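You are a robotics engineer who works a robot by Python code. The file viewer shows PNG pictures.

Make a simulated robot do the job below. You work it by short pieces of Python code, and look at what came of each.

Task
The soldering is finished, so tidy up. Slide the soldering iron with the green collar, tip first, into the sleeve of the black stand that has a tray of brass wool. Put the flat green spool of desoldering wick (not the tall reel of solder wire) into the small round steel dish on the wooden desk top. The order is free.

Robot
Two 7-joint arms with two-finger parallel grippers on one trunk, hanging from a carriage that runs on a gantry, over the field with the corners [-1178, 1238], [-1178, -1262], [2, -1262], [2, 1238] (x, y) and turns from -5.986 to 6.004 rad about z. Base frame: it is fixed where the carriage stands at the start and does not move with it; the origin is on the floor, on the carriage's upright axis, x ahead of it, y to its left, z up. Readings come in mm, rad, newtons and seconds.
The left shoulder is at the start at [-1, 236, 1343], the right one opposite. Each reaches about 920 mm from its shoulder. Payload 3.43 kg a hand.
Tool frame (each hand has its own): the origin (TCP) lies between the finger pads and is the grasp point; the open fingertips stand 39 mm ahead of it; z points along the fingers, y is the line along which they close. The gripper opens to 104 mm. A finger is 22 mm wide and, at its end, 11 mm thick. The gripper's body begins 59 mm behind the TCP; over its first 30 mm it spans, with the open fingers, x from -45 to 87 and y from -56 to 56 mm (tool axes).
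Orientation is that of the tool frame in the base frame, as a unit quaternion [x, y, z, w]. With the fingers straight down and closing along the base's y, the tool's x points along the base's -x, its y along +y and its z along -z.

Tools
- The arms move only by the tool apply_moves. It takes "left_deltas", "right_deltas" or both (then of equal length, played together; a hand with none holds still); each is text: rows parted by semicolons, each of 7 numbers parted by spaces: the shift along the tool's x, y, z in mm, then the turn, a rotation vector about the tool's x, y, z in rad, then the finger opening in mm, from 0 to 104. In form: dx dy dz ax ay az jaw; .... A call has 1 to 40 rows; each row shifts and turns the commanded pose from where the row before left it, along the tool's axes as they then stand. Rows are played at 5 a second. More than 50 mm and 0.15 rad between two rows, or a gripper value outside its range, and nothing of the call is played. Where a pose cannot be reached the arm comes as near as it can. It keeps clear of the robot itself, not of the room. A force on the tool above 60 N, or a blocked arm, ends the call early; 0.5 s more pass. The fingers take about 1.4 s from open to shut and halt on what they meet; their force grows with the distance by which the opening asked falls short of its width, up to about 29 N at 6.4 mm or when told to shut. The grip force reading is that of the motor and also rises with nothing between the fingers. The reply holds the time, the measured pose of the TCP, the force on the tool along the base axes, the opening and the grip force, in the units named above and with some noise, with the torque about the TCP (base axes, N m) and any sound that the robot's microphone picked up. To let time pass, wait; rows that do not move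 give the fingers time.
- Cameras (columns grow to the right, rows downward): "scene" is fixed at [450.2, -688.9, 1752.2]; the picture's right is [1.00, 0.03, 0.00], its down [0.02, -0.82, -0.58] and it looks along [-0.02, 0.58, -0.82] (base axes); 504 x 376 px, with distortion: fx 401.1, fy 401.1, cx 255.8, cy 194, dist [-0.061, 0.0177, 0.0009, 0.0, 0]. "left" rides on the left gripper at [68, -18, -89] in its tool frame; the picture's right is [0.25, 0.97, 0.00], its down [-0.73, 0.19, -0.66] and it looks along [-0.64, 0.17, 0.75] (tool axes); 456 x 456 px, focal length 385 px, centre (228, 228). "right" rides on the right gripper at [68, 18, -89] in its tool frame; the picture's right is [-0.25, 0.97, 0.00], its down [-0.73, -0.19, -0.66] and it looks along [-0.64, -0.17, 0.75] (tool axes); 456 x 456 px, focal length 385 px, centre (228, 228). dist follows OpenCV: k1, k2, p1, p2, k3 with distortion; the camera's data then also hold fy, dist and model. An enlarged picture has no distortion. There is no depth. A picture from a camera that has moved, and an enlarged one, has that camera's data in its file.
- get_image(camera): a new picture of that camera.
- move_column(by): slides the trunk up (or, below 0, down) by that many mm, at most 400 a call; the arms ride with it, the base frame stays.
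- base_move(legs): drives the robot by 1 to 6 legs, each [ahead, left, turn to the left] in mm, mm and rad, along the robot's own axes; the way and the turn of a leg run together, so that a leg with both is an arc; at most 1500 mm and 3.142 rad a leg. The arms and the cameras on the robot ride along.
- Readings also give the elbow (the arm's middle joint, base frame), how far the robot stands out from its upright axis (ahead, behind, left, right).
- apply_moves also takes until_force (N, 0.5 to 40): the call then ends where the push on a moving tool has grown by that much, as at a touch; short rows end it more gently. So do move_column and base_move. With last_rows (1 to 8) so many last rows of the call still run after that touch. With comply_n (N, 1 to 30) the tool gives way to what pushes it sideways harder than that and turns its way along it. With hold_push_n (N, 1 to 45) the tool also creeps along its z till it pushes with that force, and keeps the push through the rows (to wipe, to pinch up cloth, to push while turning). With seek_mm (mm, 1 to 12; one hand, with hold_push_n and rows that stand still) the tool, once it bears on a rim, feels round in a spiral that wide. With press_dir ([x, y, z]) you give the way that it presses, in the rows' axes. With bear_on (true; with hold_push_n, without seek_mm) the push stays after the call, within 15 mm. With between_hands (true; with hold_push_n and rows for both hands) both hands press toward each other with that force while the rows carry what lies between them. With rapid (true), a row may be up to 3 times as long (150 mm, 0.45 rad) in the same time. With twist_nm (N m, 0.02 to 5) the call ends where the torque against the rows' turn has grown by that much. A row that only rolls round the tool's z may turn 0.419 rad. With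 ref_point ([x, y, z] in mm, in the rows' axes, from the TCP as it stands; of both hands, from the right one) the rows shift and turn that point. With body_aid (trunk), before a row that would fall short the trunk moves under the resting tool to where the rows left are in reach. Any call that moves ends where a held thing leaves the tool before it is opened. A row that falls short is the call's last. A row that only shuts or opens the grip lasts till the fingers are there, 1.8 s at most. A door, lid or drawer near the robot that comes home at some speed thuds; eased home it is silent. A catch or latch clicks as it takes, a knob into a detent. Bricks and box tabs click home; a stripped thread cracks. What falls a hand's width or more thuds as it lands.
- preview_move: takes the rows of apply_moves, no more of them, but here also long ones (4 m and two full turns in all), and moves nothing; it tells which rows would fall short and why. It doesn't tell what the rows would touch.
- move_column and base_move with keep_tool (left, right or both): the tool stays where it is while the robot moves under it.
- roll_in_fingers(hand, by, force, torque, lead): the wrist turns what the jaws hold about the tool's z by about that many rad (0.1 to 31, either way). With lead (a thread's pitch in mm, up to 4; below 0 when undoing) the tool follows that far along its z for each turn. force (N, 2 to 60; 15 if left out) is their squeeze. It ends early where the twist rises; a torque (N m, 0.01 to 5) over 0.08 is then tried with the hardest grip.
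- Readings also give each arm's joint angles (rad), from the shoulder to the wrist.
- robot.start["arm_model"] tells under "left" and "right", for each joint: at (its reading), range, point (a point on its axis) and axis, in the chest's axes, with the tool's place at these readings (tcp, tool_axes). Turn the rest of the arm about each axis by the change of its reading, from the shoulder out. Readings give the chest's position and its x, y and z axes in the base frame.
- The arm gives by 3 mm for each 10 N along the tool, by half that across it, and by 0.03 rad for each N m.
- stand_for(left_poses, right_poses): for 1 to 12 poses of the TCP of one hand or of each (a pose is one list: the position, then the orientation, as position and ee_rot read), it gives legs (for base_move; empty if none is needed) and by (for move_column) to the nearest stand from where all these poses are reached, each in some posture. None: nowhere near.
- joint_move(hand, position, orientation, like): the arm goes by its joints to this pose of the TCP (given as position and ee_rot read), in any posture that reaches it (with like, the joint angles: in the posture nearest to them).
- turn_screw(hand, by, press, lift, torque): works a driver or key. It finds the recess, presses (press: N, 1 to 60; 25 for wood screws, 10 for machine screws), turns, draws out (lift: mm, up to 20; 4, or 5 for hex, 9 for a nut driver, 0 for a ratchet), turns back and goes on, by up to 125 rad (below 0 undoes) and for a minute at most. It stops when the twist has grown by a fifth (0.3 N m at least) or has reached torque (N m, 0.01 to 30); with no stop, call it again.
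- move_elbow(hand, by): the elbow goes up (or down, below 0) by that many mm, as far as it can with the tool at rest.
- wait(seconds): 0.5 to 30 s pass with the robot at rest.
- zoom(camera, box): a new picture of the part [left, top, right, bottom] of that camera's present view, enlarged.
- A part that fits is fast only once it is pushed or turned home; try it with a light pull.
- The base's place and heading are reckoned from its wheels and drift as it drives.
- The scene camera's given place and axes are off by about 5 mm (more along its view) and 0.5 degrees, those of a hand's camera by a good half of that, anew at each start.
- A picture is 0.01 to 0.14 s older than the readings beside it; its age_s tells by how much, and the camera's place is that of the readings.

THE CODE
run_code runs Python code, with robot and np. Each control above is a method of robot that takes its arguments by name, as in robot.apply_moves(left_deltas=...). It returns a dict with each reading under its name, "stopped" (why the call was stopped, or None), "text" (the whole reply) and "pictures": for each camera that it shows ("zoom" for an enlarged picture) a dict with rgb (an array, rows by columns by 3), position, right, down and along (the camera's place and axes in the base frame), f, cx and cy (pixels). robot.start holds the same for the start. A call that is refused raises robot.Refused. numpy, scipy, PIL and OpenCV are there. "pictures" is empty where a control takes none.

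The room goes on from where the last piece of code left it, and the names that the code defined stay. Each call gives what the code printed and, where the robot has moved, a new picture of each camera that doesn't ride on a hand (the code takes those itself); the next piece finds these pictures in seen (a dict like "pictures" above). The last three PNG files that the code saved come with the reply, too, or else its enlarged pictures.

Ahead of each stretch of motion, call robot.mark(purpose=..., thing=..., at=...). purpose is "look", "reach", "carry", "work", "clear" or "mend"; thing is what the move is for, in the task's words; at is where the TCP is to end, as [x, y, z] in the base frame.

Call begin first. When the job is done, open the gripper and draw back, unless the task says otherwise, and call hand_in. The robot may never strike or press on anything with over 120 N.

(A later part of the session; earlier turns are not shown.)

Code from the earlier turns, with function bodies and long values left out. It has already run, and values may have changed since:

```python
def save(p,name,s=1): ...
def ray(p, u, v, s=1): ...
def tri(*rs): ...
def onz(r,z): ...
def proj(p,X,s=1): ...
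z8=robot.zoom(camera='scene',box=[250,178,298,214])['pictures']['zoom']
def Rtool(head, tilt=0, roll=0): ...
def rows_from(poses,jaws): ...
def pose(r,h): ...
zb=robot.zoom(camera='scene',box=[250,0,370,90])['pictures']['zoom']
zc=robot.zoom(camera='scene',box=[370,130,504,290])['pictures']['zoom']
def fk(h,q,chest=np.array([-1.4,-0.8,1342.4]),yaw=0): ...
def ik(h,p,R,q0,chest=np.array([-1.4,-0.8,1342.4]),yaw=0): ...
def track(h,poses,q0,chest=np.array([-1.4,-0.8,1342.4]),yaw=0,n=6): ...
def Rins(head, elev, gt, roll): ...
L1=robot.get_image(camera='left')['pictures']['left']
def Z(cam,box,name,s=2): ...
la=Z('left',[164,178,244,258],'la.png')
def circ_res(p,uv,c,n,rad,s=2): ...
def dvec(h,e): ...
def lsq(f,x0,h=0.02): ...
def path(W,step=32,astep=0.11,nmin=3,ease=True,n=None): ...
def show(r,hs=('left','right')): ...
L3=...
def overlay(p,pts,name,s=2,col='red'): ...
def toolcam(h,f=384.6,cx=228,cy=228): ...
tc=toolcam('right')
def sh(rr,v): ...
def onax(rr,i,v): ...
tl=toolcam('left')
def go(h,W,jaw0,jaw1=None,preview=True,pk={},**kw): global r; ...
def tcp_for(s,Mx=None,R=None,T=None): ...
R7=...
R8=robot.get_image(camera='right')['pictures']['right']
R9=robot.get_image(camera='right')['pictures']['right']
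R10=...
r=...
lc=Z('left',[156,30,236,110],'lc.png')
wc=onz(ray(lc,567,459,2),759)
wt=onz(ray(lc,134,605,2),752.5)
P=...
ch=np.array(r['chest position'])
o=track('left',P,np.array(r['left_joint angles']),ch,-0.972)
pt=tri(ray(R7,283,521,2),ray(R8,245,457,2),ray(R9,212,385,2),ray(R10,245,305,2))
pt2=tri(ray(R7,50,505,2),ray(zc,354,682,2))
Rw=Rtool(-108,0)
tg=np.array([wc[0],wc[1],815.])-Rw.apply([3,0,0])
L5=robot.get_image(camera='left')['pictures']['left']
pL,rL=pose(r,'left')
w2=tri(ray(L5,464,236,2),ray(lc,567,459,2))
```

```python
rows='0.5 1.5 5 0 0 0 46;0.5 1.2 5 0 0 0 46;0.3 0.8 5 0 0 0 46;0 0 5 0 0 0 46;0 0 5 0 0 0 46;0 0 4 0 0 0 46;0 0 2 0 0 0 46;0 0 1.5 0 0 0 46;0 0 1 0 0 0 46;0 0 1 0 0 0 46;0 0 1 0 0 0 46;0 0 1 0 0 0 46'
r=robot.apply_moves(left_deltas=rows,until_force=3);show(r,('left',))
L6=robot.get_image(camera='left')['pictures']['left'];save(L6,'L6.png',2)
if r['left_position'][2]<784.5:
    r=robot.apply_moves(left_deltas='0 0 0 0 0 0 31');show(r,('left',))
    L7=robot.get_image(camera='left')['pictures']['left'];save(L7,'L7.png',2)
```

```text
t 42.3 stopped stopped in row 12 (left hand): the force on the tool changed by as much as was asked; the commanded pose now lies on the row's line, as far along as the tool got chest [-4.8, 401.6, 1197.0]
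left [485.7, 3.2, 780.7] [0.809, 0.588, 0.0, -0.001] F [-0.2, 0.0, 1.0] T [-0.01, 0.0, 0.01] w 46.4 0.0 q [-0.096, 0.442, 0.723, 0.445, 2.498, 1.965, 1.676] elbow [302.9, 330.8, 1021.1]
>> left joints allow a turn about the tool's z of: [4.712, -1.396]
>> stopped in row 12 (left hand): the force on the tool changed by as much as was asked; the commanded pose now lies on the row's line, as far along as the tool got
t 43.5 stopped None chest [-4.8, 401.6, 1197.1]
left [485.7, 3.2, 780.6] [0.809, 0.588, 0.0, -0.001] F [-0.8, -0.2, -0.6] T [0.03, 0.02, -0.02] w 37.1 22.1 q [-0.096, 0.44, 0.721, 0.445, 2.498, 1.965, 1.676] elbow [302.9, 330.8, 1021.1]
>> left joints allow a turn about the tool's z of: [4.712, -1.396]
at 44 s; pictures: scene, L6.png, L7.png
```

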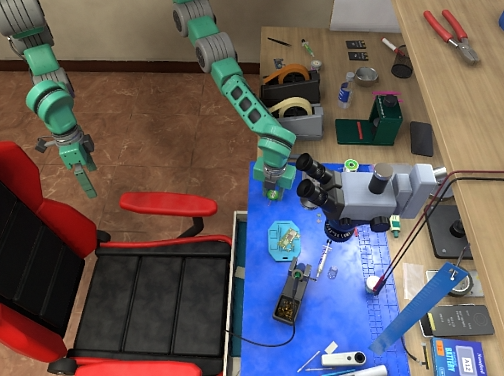

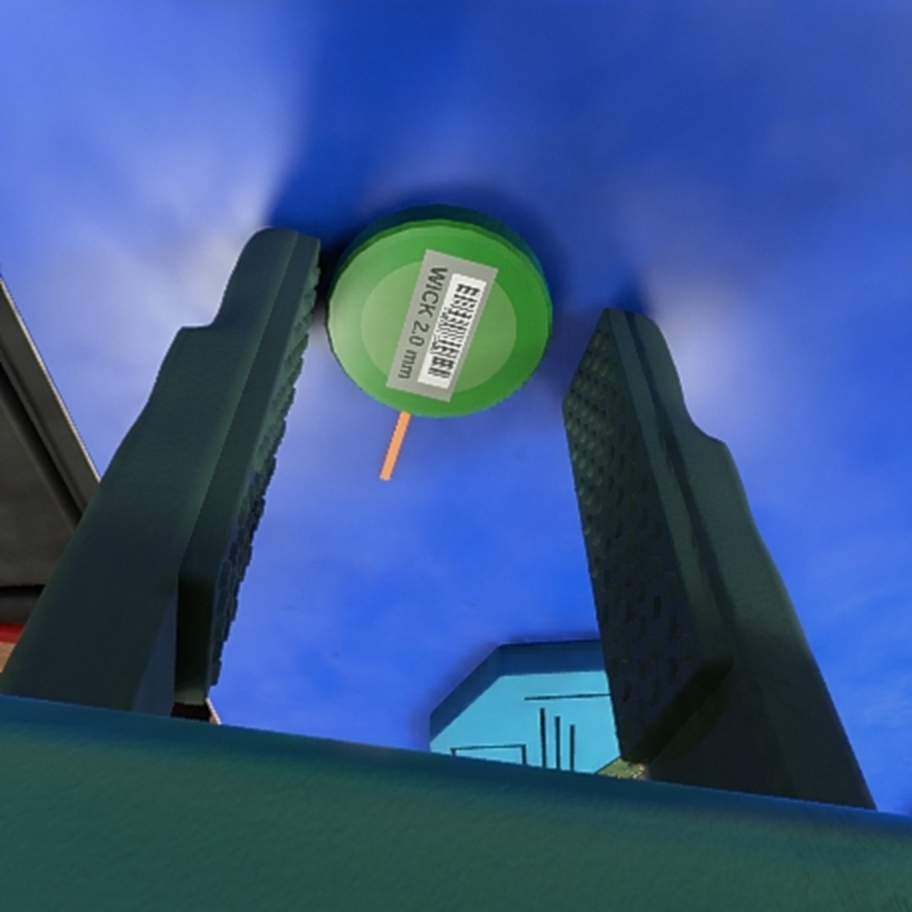

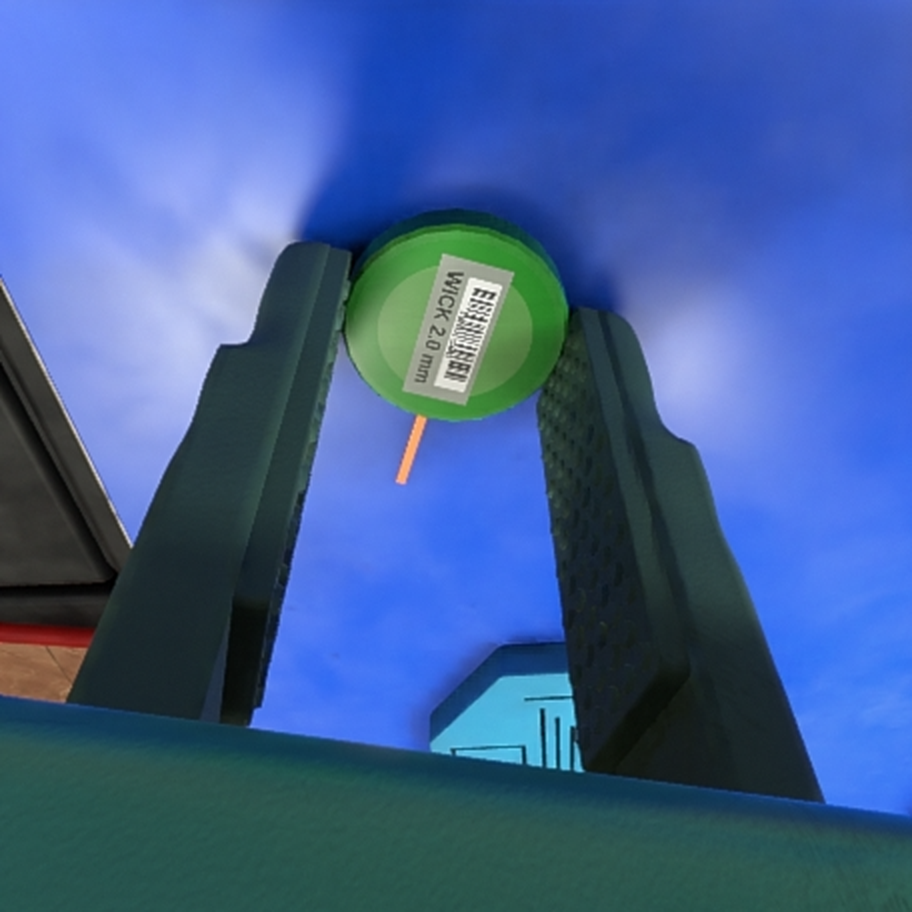

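```python
pL,rL=pose(r,'left')
SP=rL.inv().apply(onz(ray(L7,456,334,2),759)-pL);TL=rL.inv().apply(onz(ray(L7,401,484,2),752.5)-pL);print(SP,TL)
Rd=Rtool(-47,0)
W=[(pL+[0,0,25],Rw),([510,25,870],Rtool(-104,0)),([600,115,930],Rtool(-92,0)),([680,260,940],Rtool(-76,0)),([708,420,940],Rtool(-60,0)),([785,528,910],Rtool(-49,0)),([836,554,860],Rd),([841,556,830],Rd)]
robot.mark(purpose='carry',thing='flat green spool of desoldering wick',at=[841,556,781])
go('left',W,31,pk=dict(step=36))
L8=robot.get_image(camera='left')['pictures']['left'];save(L8,'L8.png',2)
sn=Z('scene',[335,45,399,93],'sn.png')
```

```text
[ 0.421  0.046 21.6  ] [-41.546  -0.887  28.053]
t 49.0 stopped None chest [-5.2, 401.7, 1199.1]
left [840.7, 555.0, 832.1] [0.399, 0.917, 0.002, 0.002] F [0.4, -0.7, -0.6] T [-0.02, -0.02, 0.01] w 37.1 22.1 q [0.997, 0.721, 0.546, 0.354, 2.491, 1.974, 1.642] elbow [460.1, 545.1, 1062.2]
>> left joints allow a turn about the tool's z of: [4.712, -1.396]
at 49 s; pictures: scene, L8.png, sn.png
```

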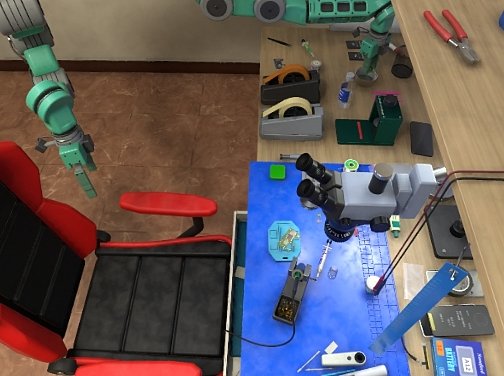

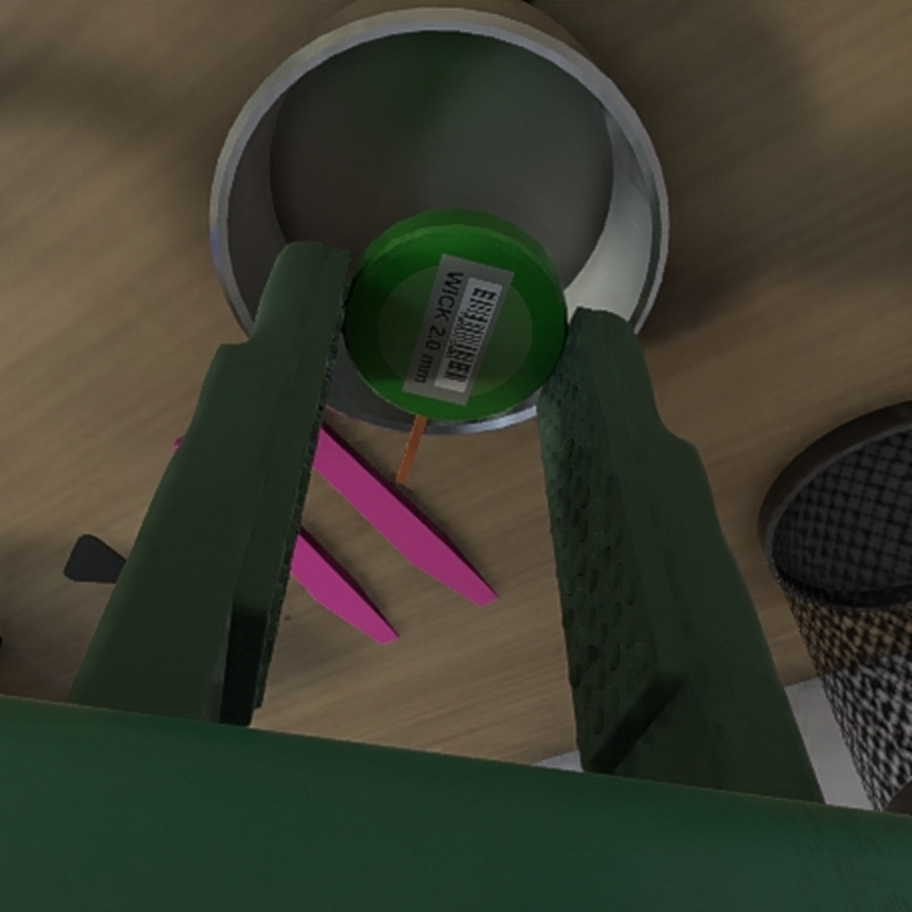

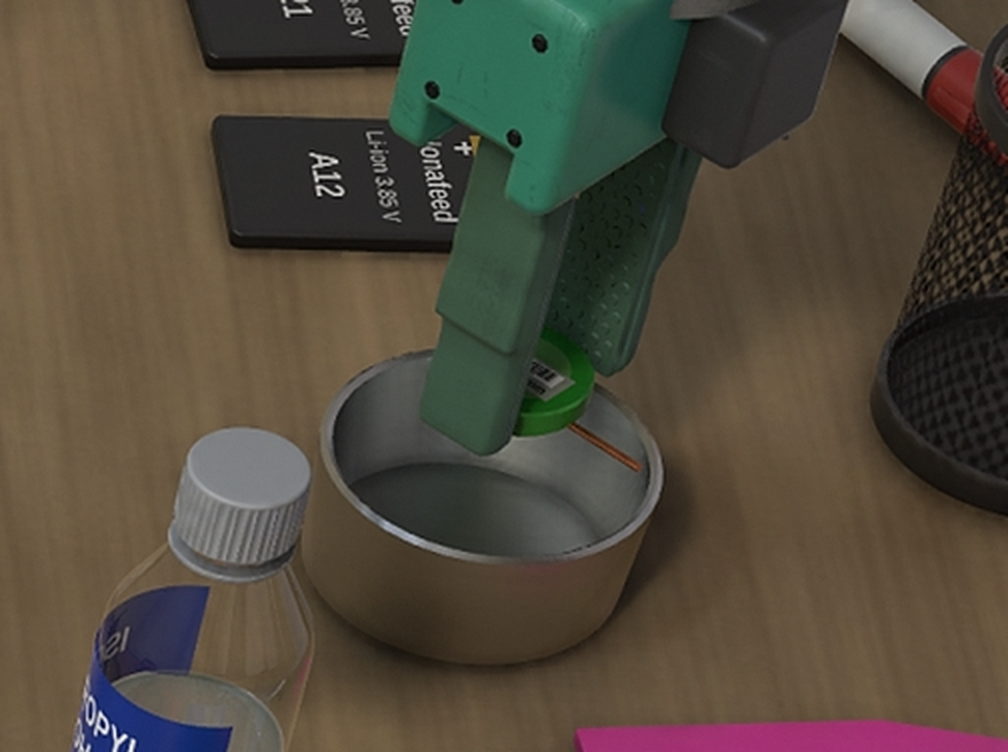

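```python
pL,rL=pose(r,'left')
rim=[(227,220),(654,230),(435,30),(300,76),(580,81),(470,422),(255,318),(634,315)]
rimo=[(209,220),(669,228),(440,7),(465,433)]
flo=[(270,165),(613,172),(287,243),(563,291),(606,220)]
for z in (779,782,785,788):
    s=lsq(lambda x:np.r_[circ_res(L8,rim,np.r_[x[:2],z],np.array([0,0,1.]),x[2]),circ_res(L8,rimo,np.r_[x[:2],z],np.array([0,0,1.]),x[3])],np.array([842,556,39.,42]))
    s2=lsq(lambda x:circ_res(L8,flo,np.r_[x[:2],z-32],np.array([0,0,1.]),x[2]),np.array([842,556,38.]))
    print(z,s.x,np.abs(s.fun).max().round(1),rL.inv().apply(np.r_[s.x[:2],z]-pL),'floor',s2.x)
print('tail',pL+rL.apply(TL),'spool',pL+rL.apply(SP))
print('pink',tri(ray(L8,489,600,2),ray(L1,303,515,2)),tri(ray(L8,390,639,2),ray(L1,255,506,2)))
```

```text
779 [838.94  551.374  41.792  45.023] 2.2 [-1.343 -4.039 53.082] floor [838.405 551.509  39.192]
782 [837.672 552.245  40.904  44.067] 2.2 [ 0.152 -4.357 50.078] floor [837.38  552.217  38.514]
785 [836.403 553.116  40.017  43.111] 2.2 [ 1.648 -4.676 47.073] floor [836.355 552.925  37.835]
788 [835.135 553.987  39.13   42.155] 2.2 [ 3.143 -4.994 44.068] floor [835.33  553.633  37.157]
tail [868.517 524.055 804.129] spool [840.56  555.384 810.499]
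pink (array([961.394, 490.689, 757.132]), [0.3, 0.3]) (array([960.313, 450.325, 757.92 ]), [0.2, 0.2])
at 49 s; pictures: none, as the robot has not moved
```

```python
rows=['3 -2 4 0 0 0 31','2.8 -1.7 4 0 0 0 31','1.5 -0.9 4.5 0 0 0 31']+['0 0 5 0 0 0 31']*6+['0 0 3 0 0 0 31','0 0 2 0 0 0 31']+['0 0 1.2 0 0 0 31']*7
pA=pL.copy()
r=robot.apply_moves(left_deltas=';'.join(rows),until_force=2.5);show(r,('left',))
pL,rL=pose(r,'left');print(rL.inv().apply(pL-pA))
L9=robot.get_image(camera='left')['pictures']['left'];save(L9,'L9.png',2)
so=Z('scene',[335,45,399,93],'so.png')
```

```text
t 52.5 stopped stopped in row 15 (left hand): the force on the tool changed by as much as was asked; the commanded pose now lies on the row's line, as far along as the tool got chest [-5.2, 401.8, 1199.0]
left [832.7, 556.3, 782.7] [0.399, 0.917, 0.002, 0.002] F [-0.3, -0.3, 0.0] T [0.01, 0.05, 0.01] w 37.1 22.5 q [1.0, 0.693, 0.469, 0.382, 2.545, 1.868, 1.693] elbow [454.5, 542.9, 1045.7]
>> left joints allow a turn about the tool's z of: [4.712, -1.222]
>> stopped in row 15 (left hand): the force on the tool changed by as much as was asked; the commanded pose now lies on the row's line, as far along as the tool got
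[ 6.507 -5.227 49.36 ]
at 52 s; pictures: scene, L9.png, so.png
```

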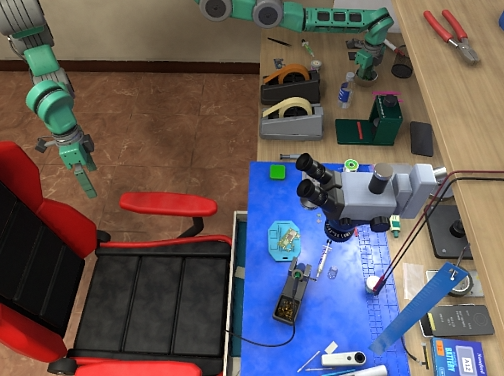

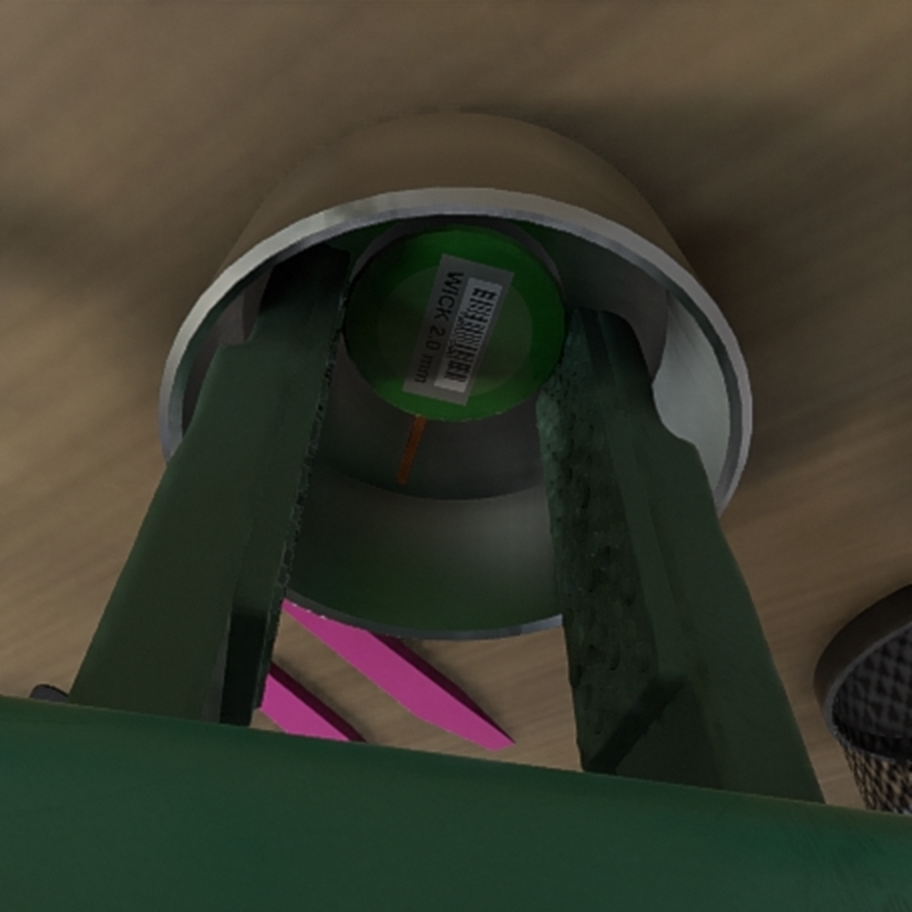

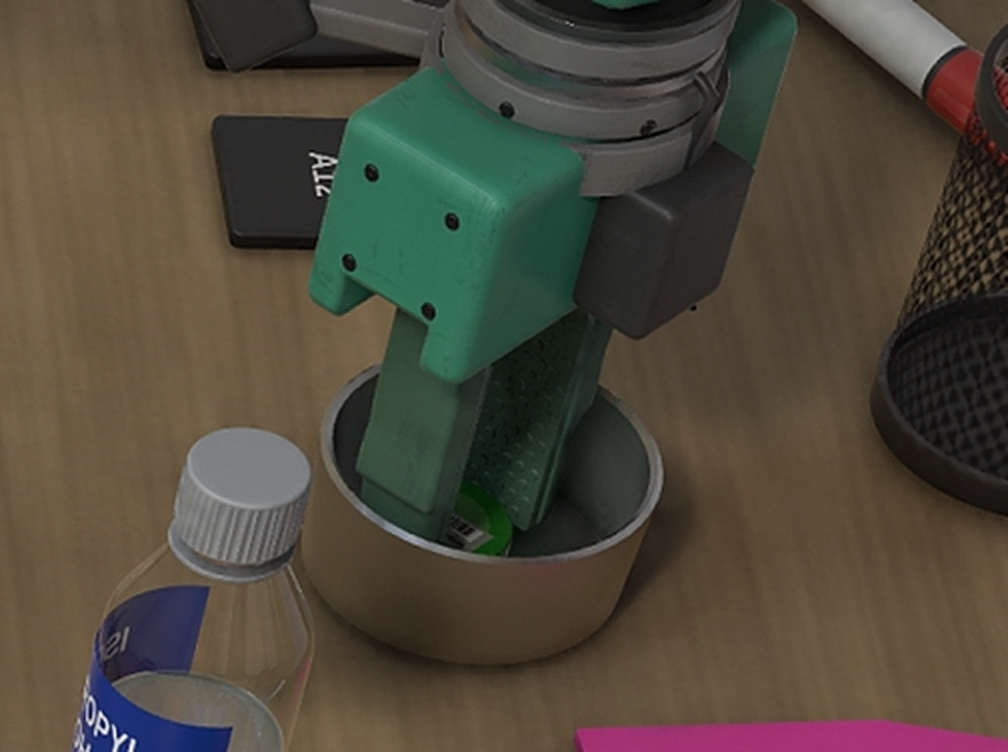

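```python
robot.mark(purpose='clear',thing='flat green spool of desoldering wick',at=[700,570,930])
r=robot.apply_moves(left_deltas='0 0 0 0 0 0 42;0 0 0 0 0 0 42;0 0 -4 0 0 0 42;0 0 -10 0 0 0 42;0 0 -18 0 0 0 42;0 0 -18 0 0 0 42;0 0 -10 0 0 0 42');show(r,('left',))
L10=robot.get_image(camera='left')['pictures']['left'];save(L10,'L10.png',2)
if not r['stopped'] and r['left_gripper_width']>40:
    go('left',[([795,560,895],Rd),([700,570,930],Rd)],42,104)
    sp_=Z('scene',[335,45,399,93],'sp.png')
    sq=Z('scene',[225,250,385,370],'sq.png')
```

```text
t 54.5 stopped None chest [-5.2, 401.8, 1199.1]
left [833.2, 558.1, 843.4] [0.4, 0.917, 0.003, 0.002] F [-0.2, 1.2, -0.1] T [0.0, 0.01, -0.01] w 42.1 0.1 q [1.002, 0.651, 0.616, 0.403, 2.452, 2.047, 1.597] elbow [454.1, 544.3, 1056.6]
>> left joints allow a turn about the tool's z of: [4.538, -1.396]
t 56.6 stopped None chest [-4.4, 400.6, 1200.0]
left [698.7, 568.3, 929.5] [0.399, 0.917, -0.004, 0.001] F [-0.2, -0.3, 0.7] T [0.02, 0.01, 0.02] w 103.9 0.0 q [1.037, -0.103, 1.428, 0.634, 2.108, 2.571, 1.213] elbow [337.2, 542.7, 1036.1]
>> left joints allow a turn about the tool's z of: [4.363, -1.92]
at 57 s; pictures: scene, L10.png, sp.png, sq.png
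```

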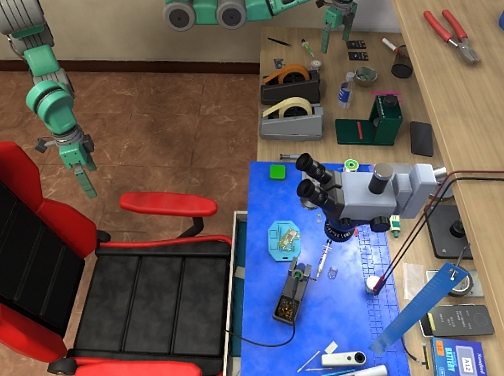

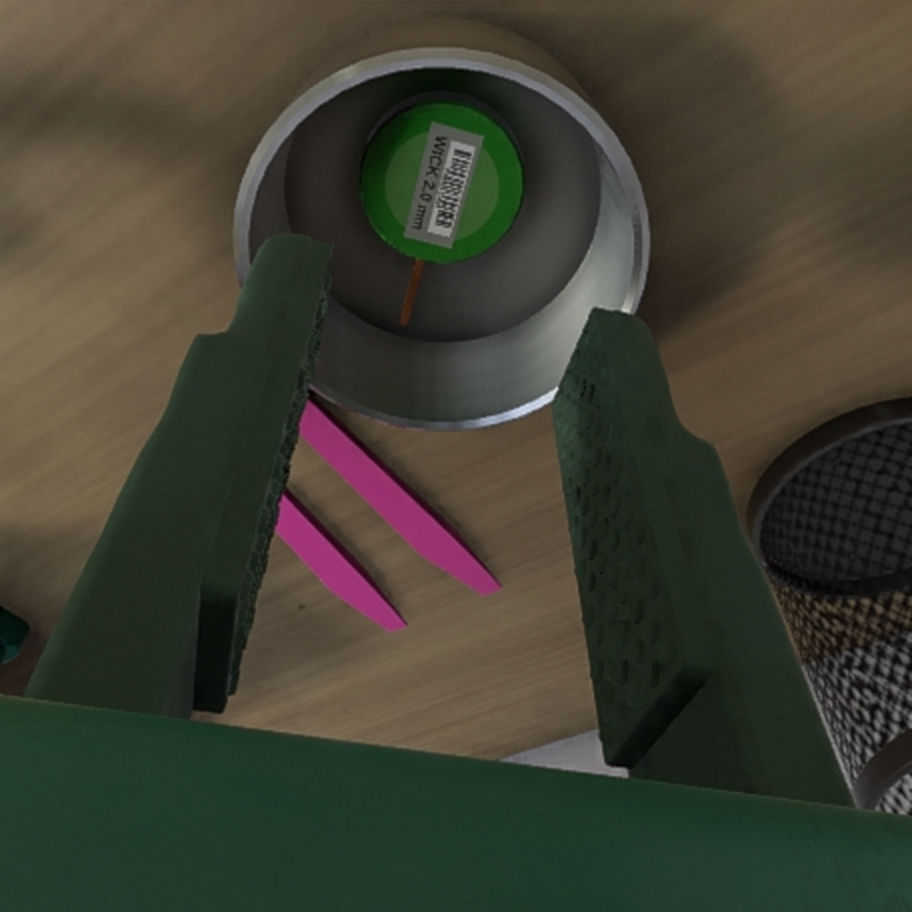

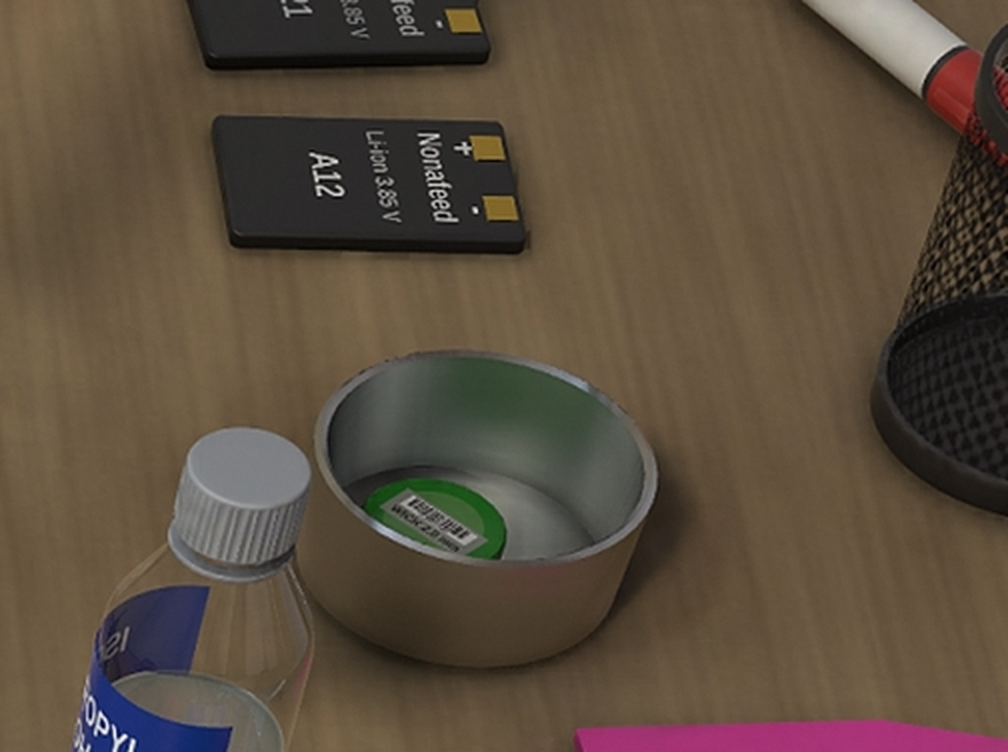

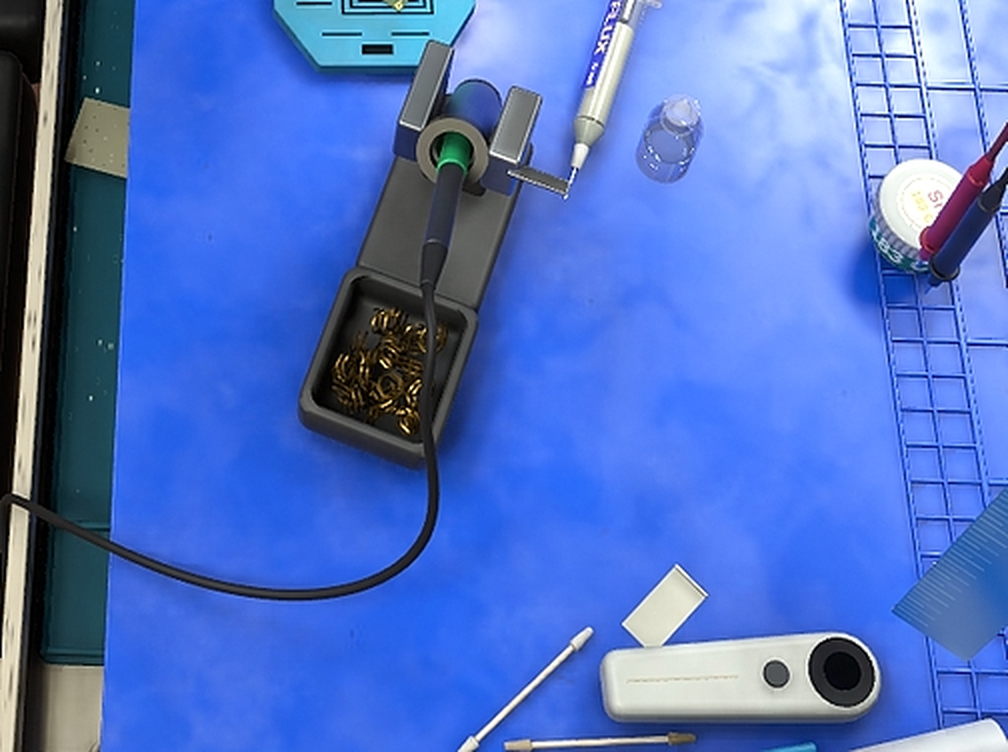

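Request:
hand_in()

```text
Handed in.
```

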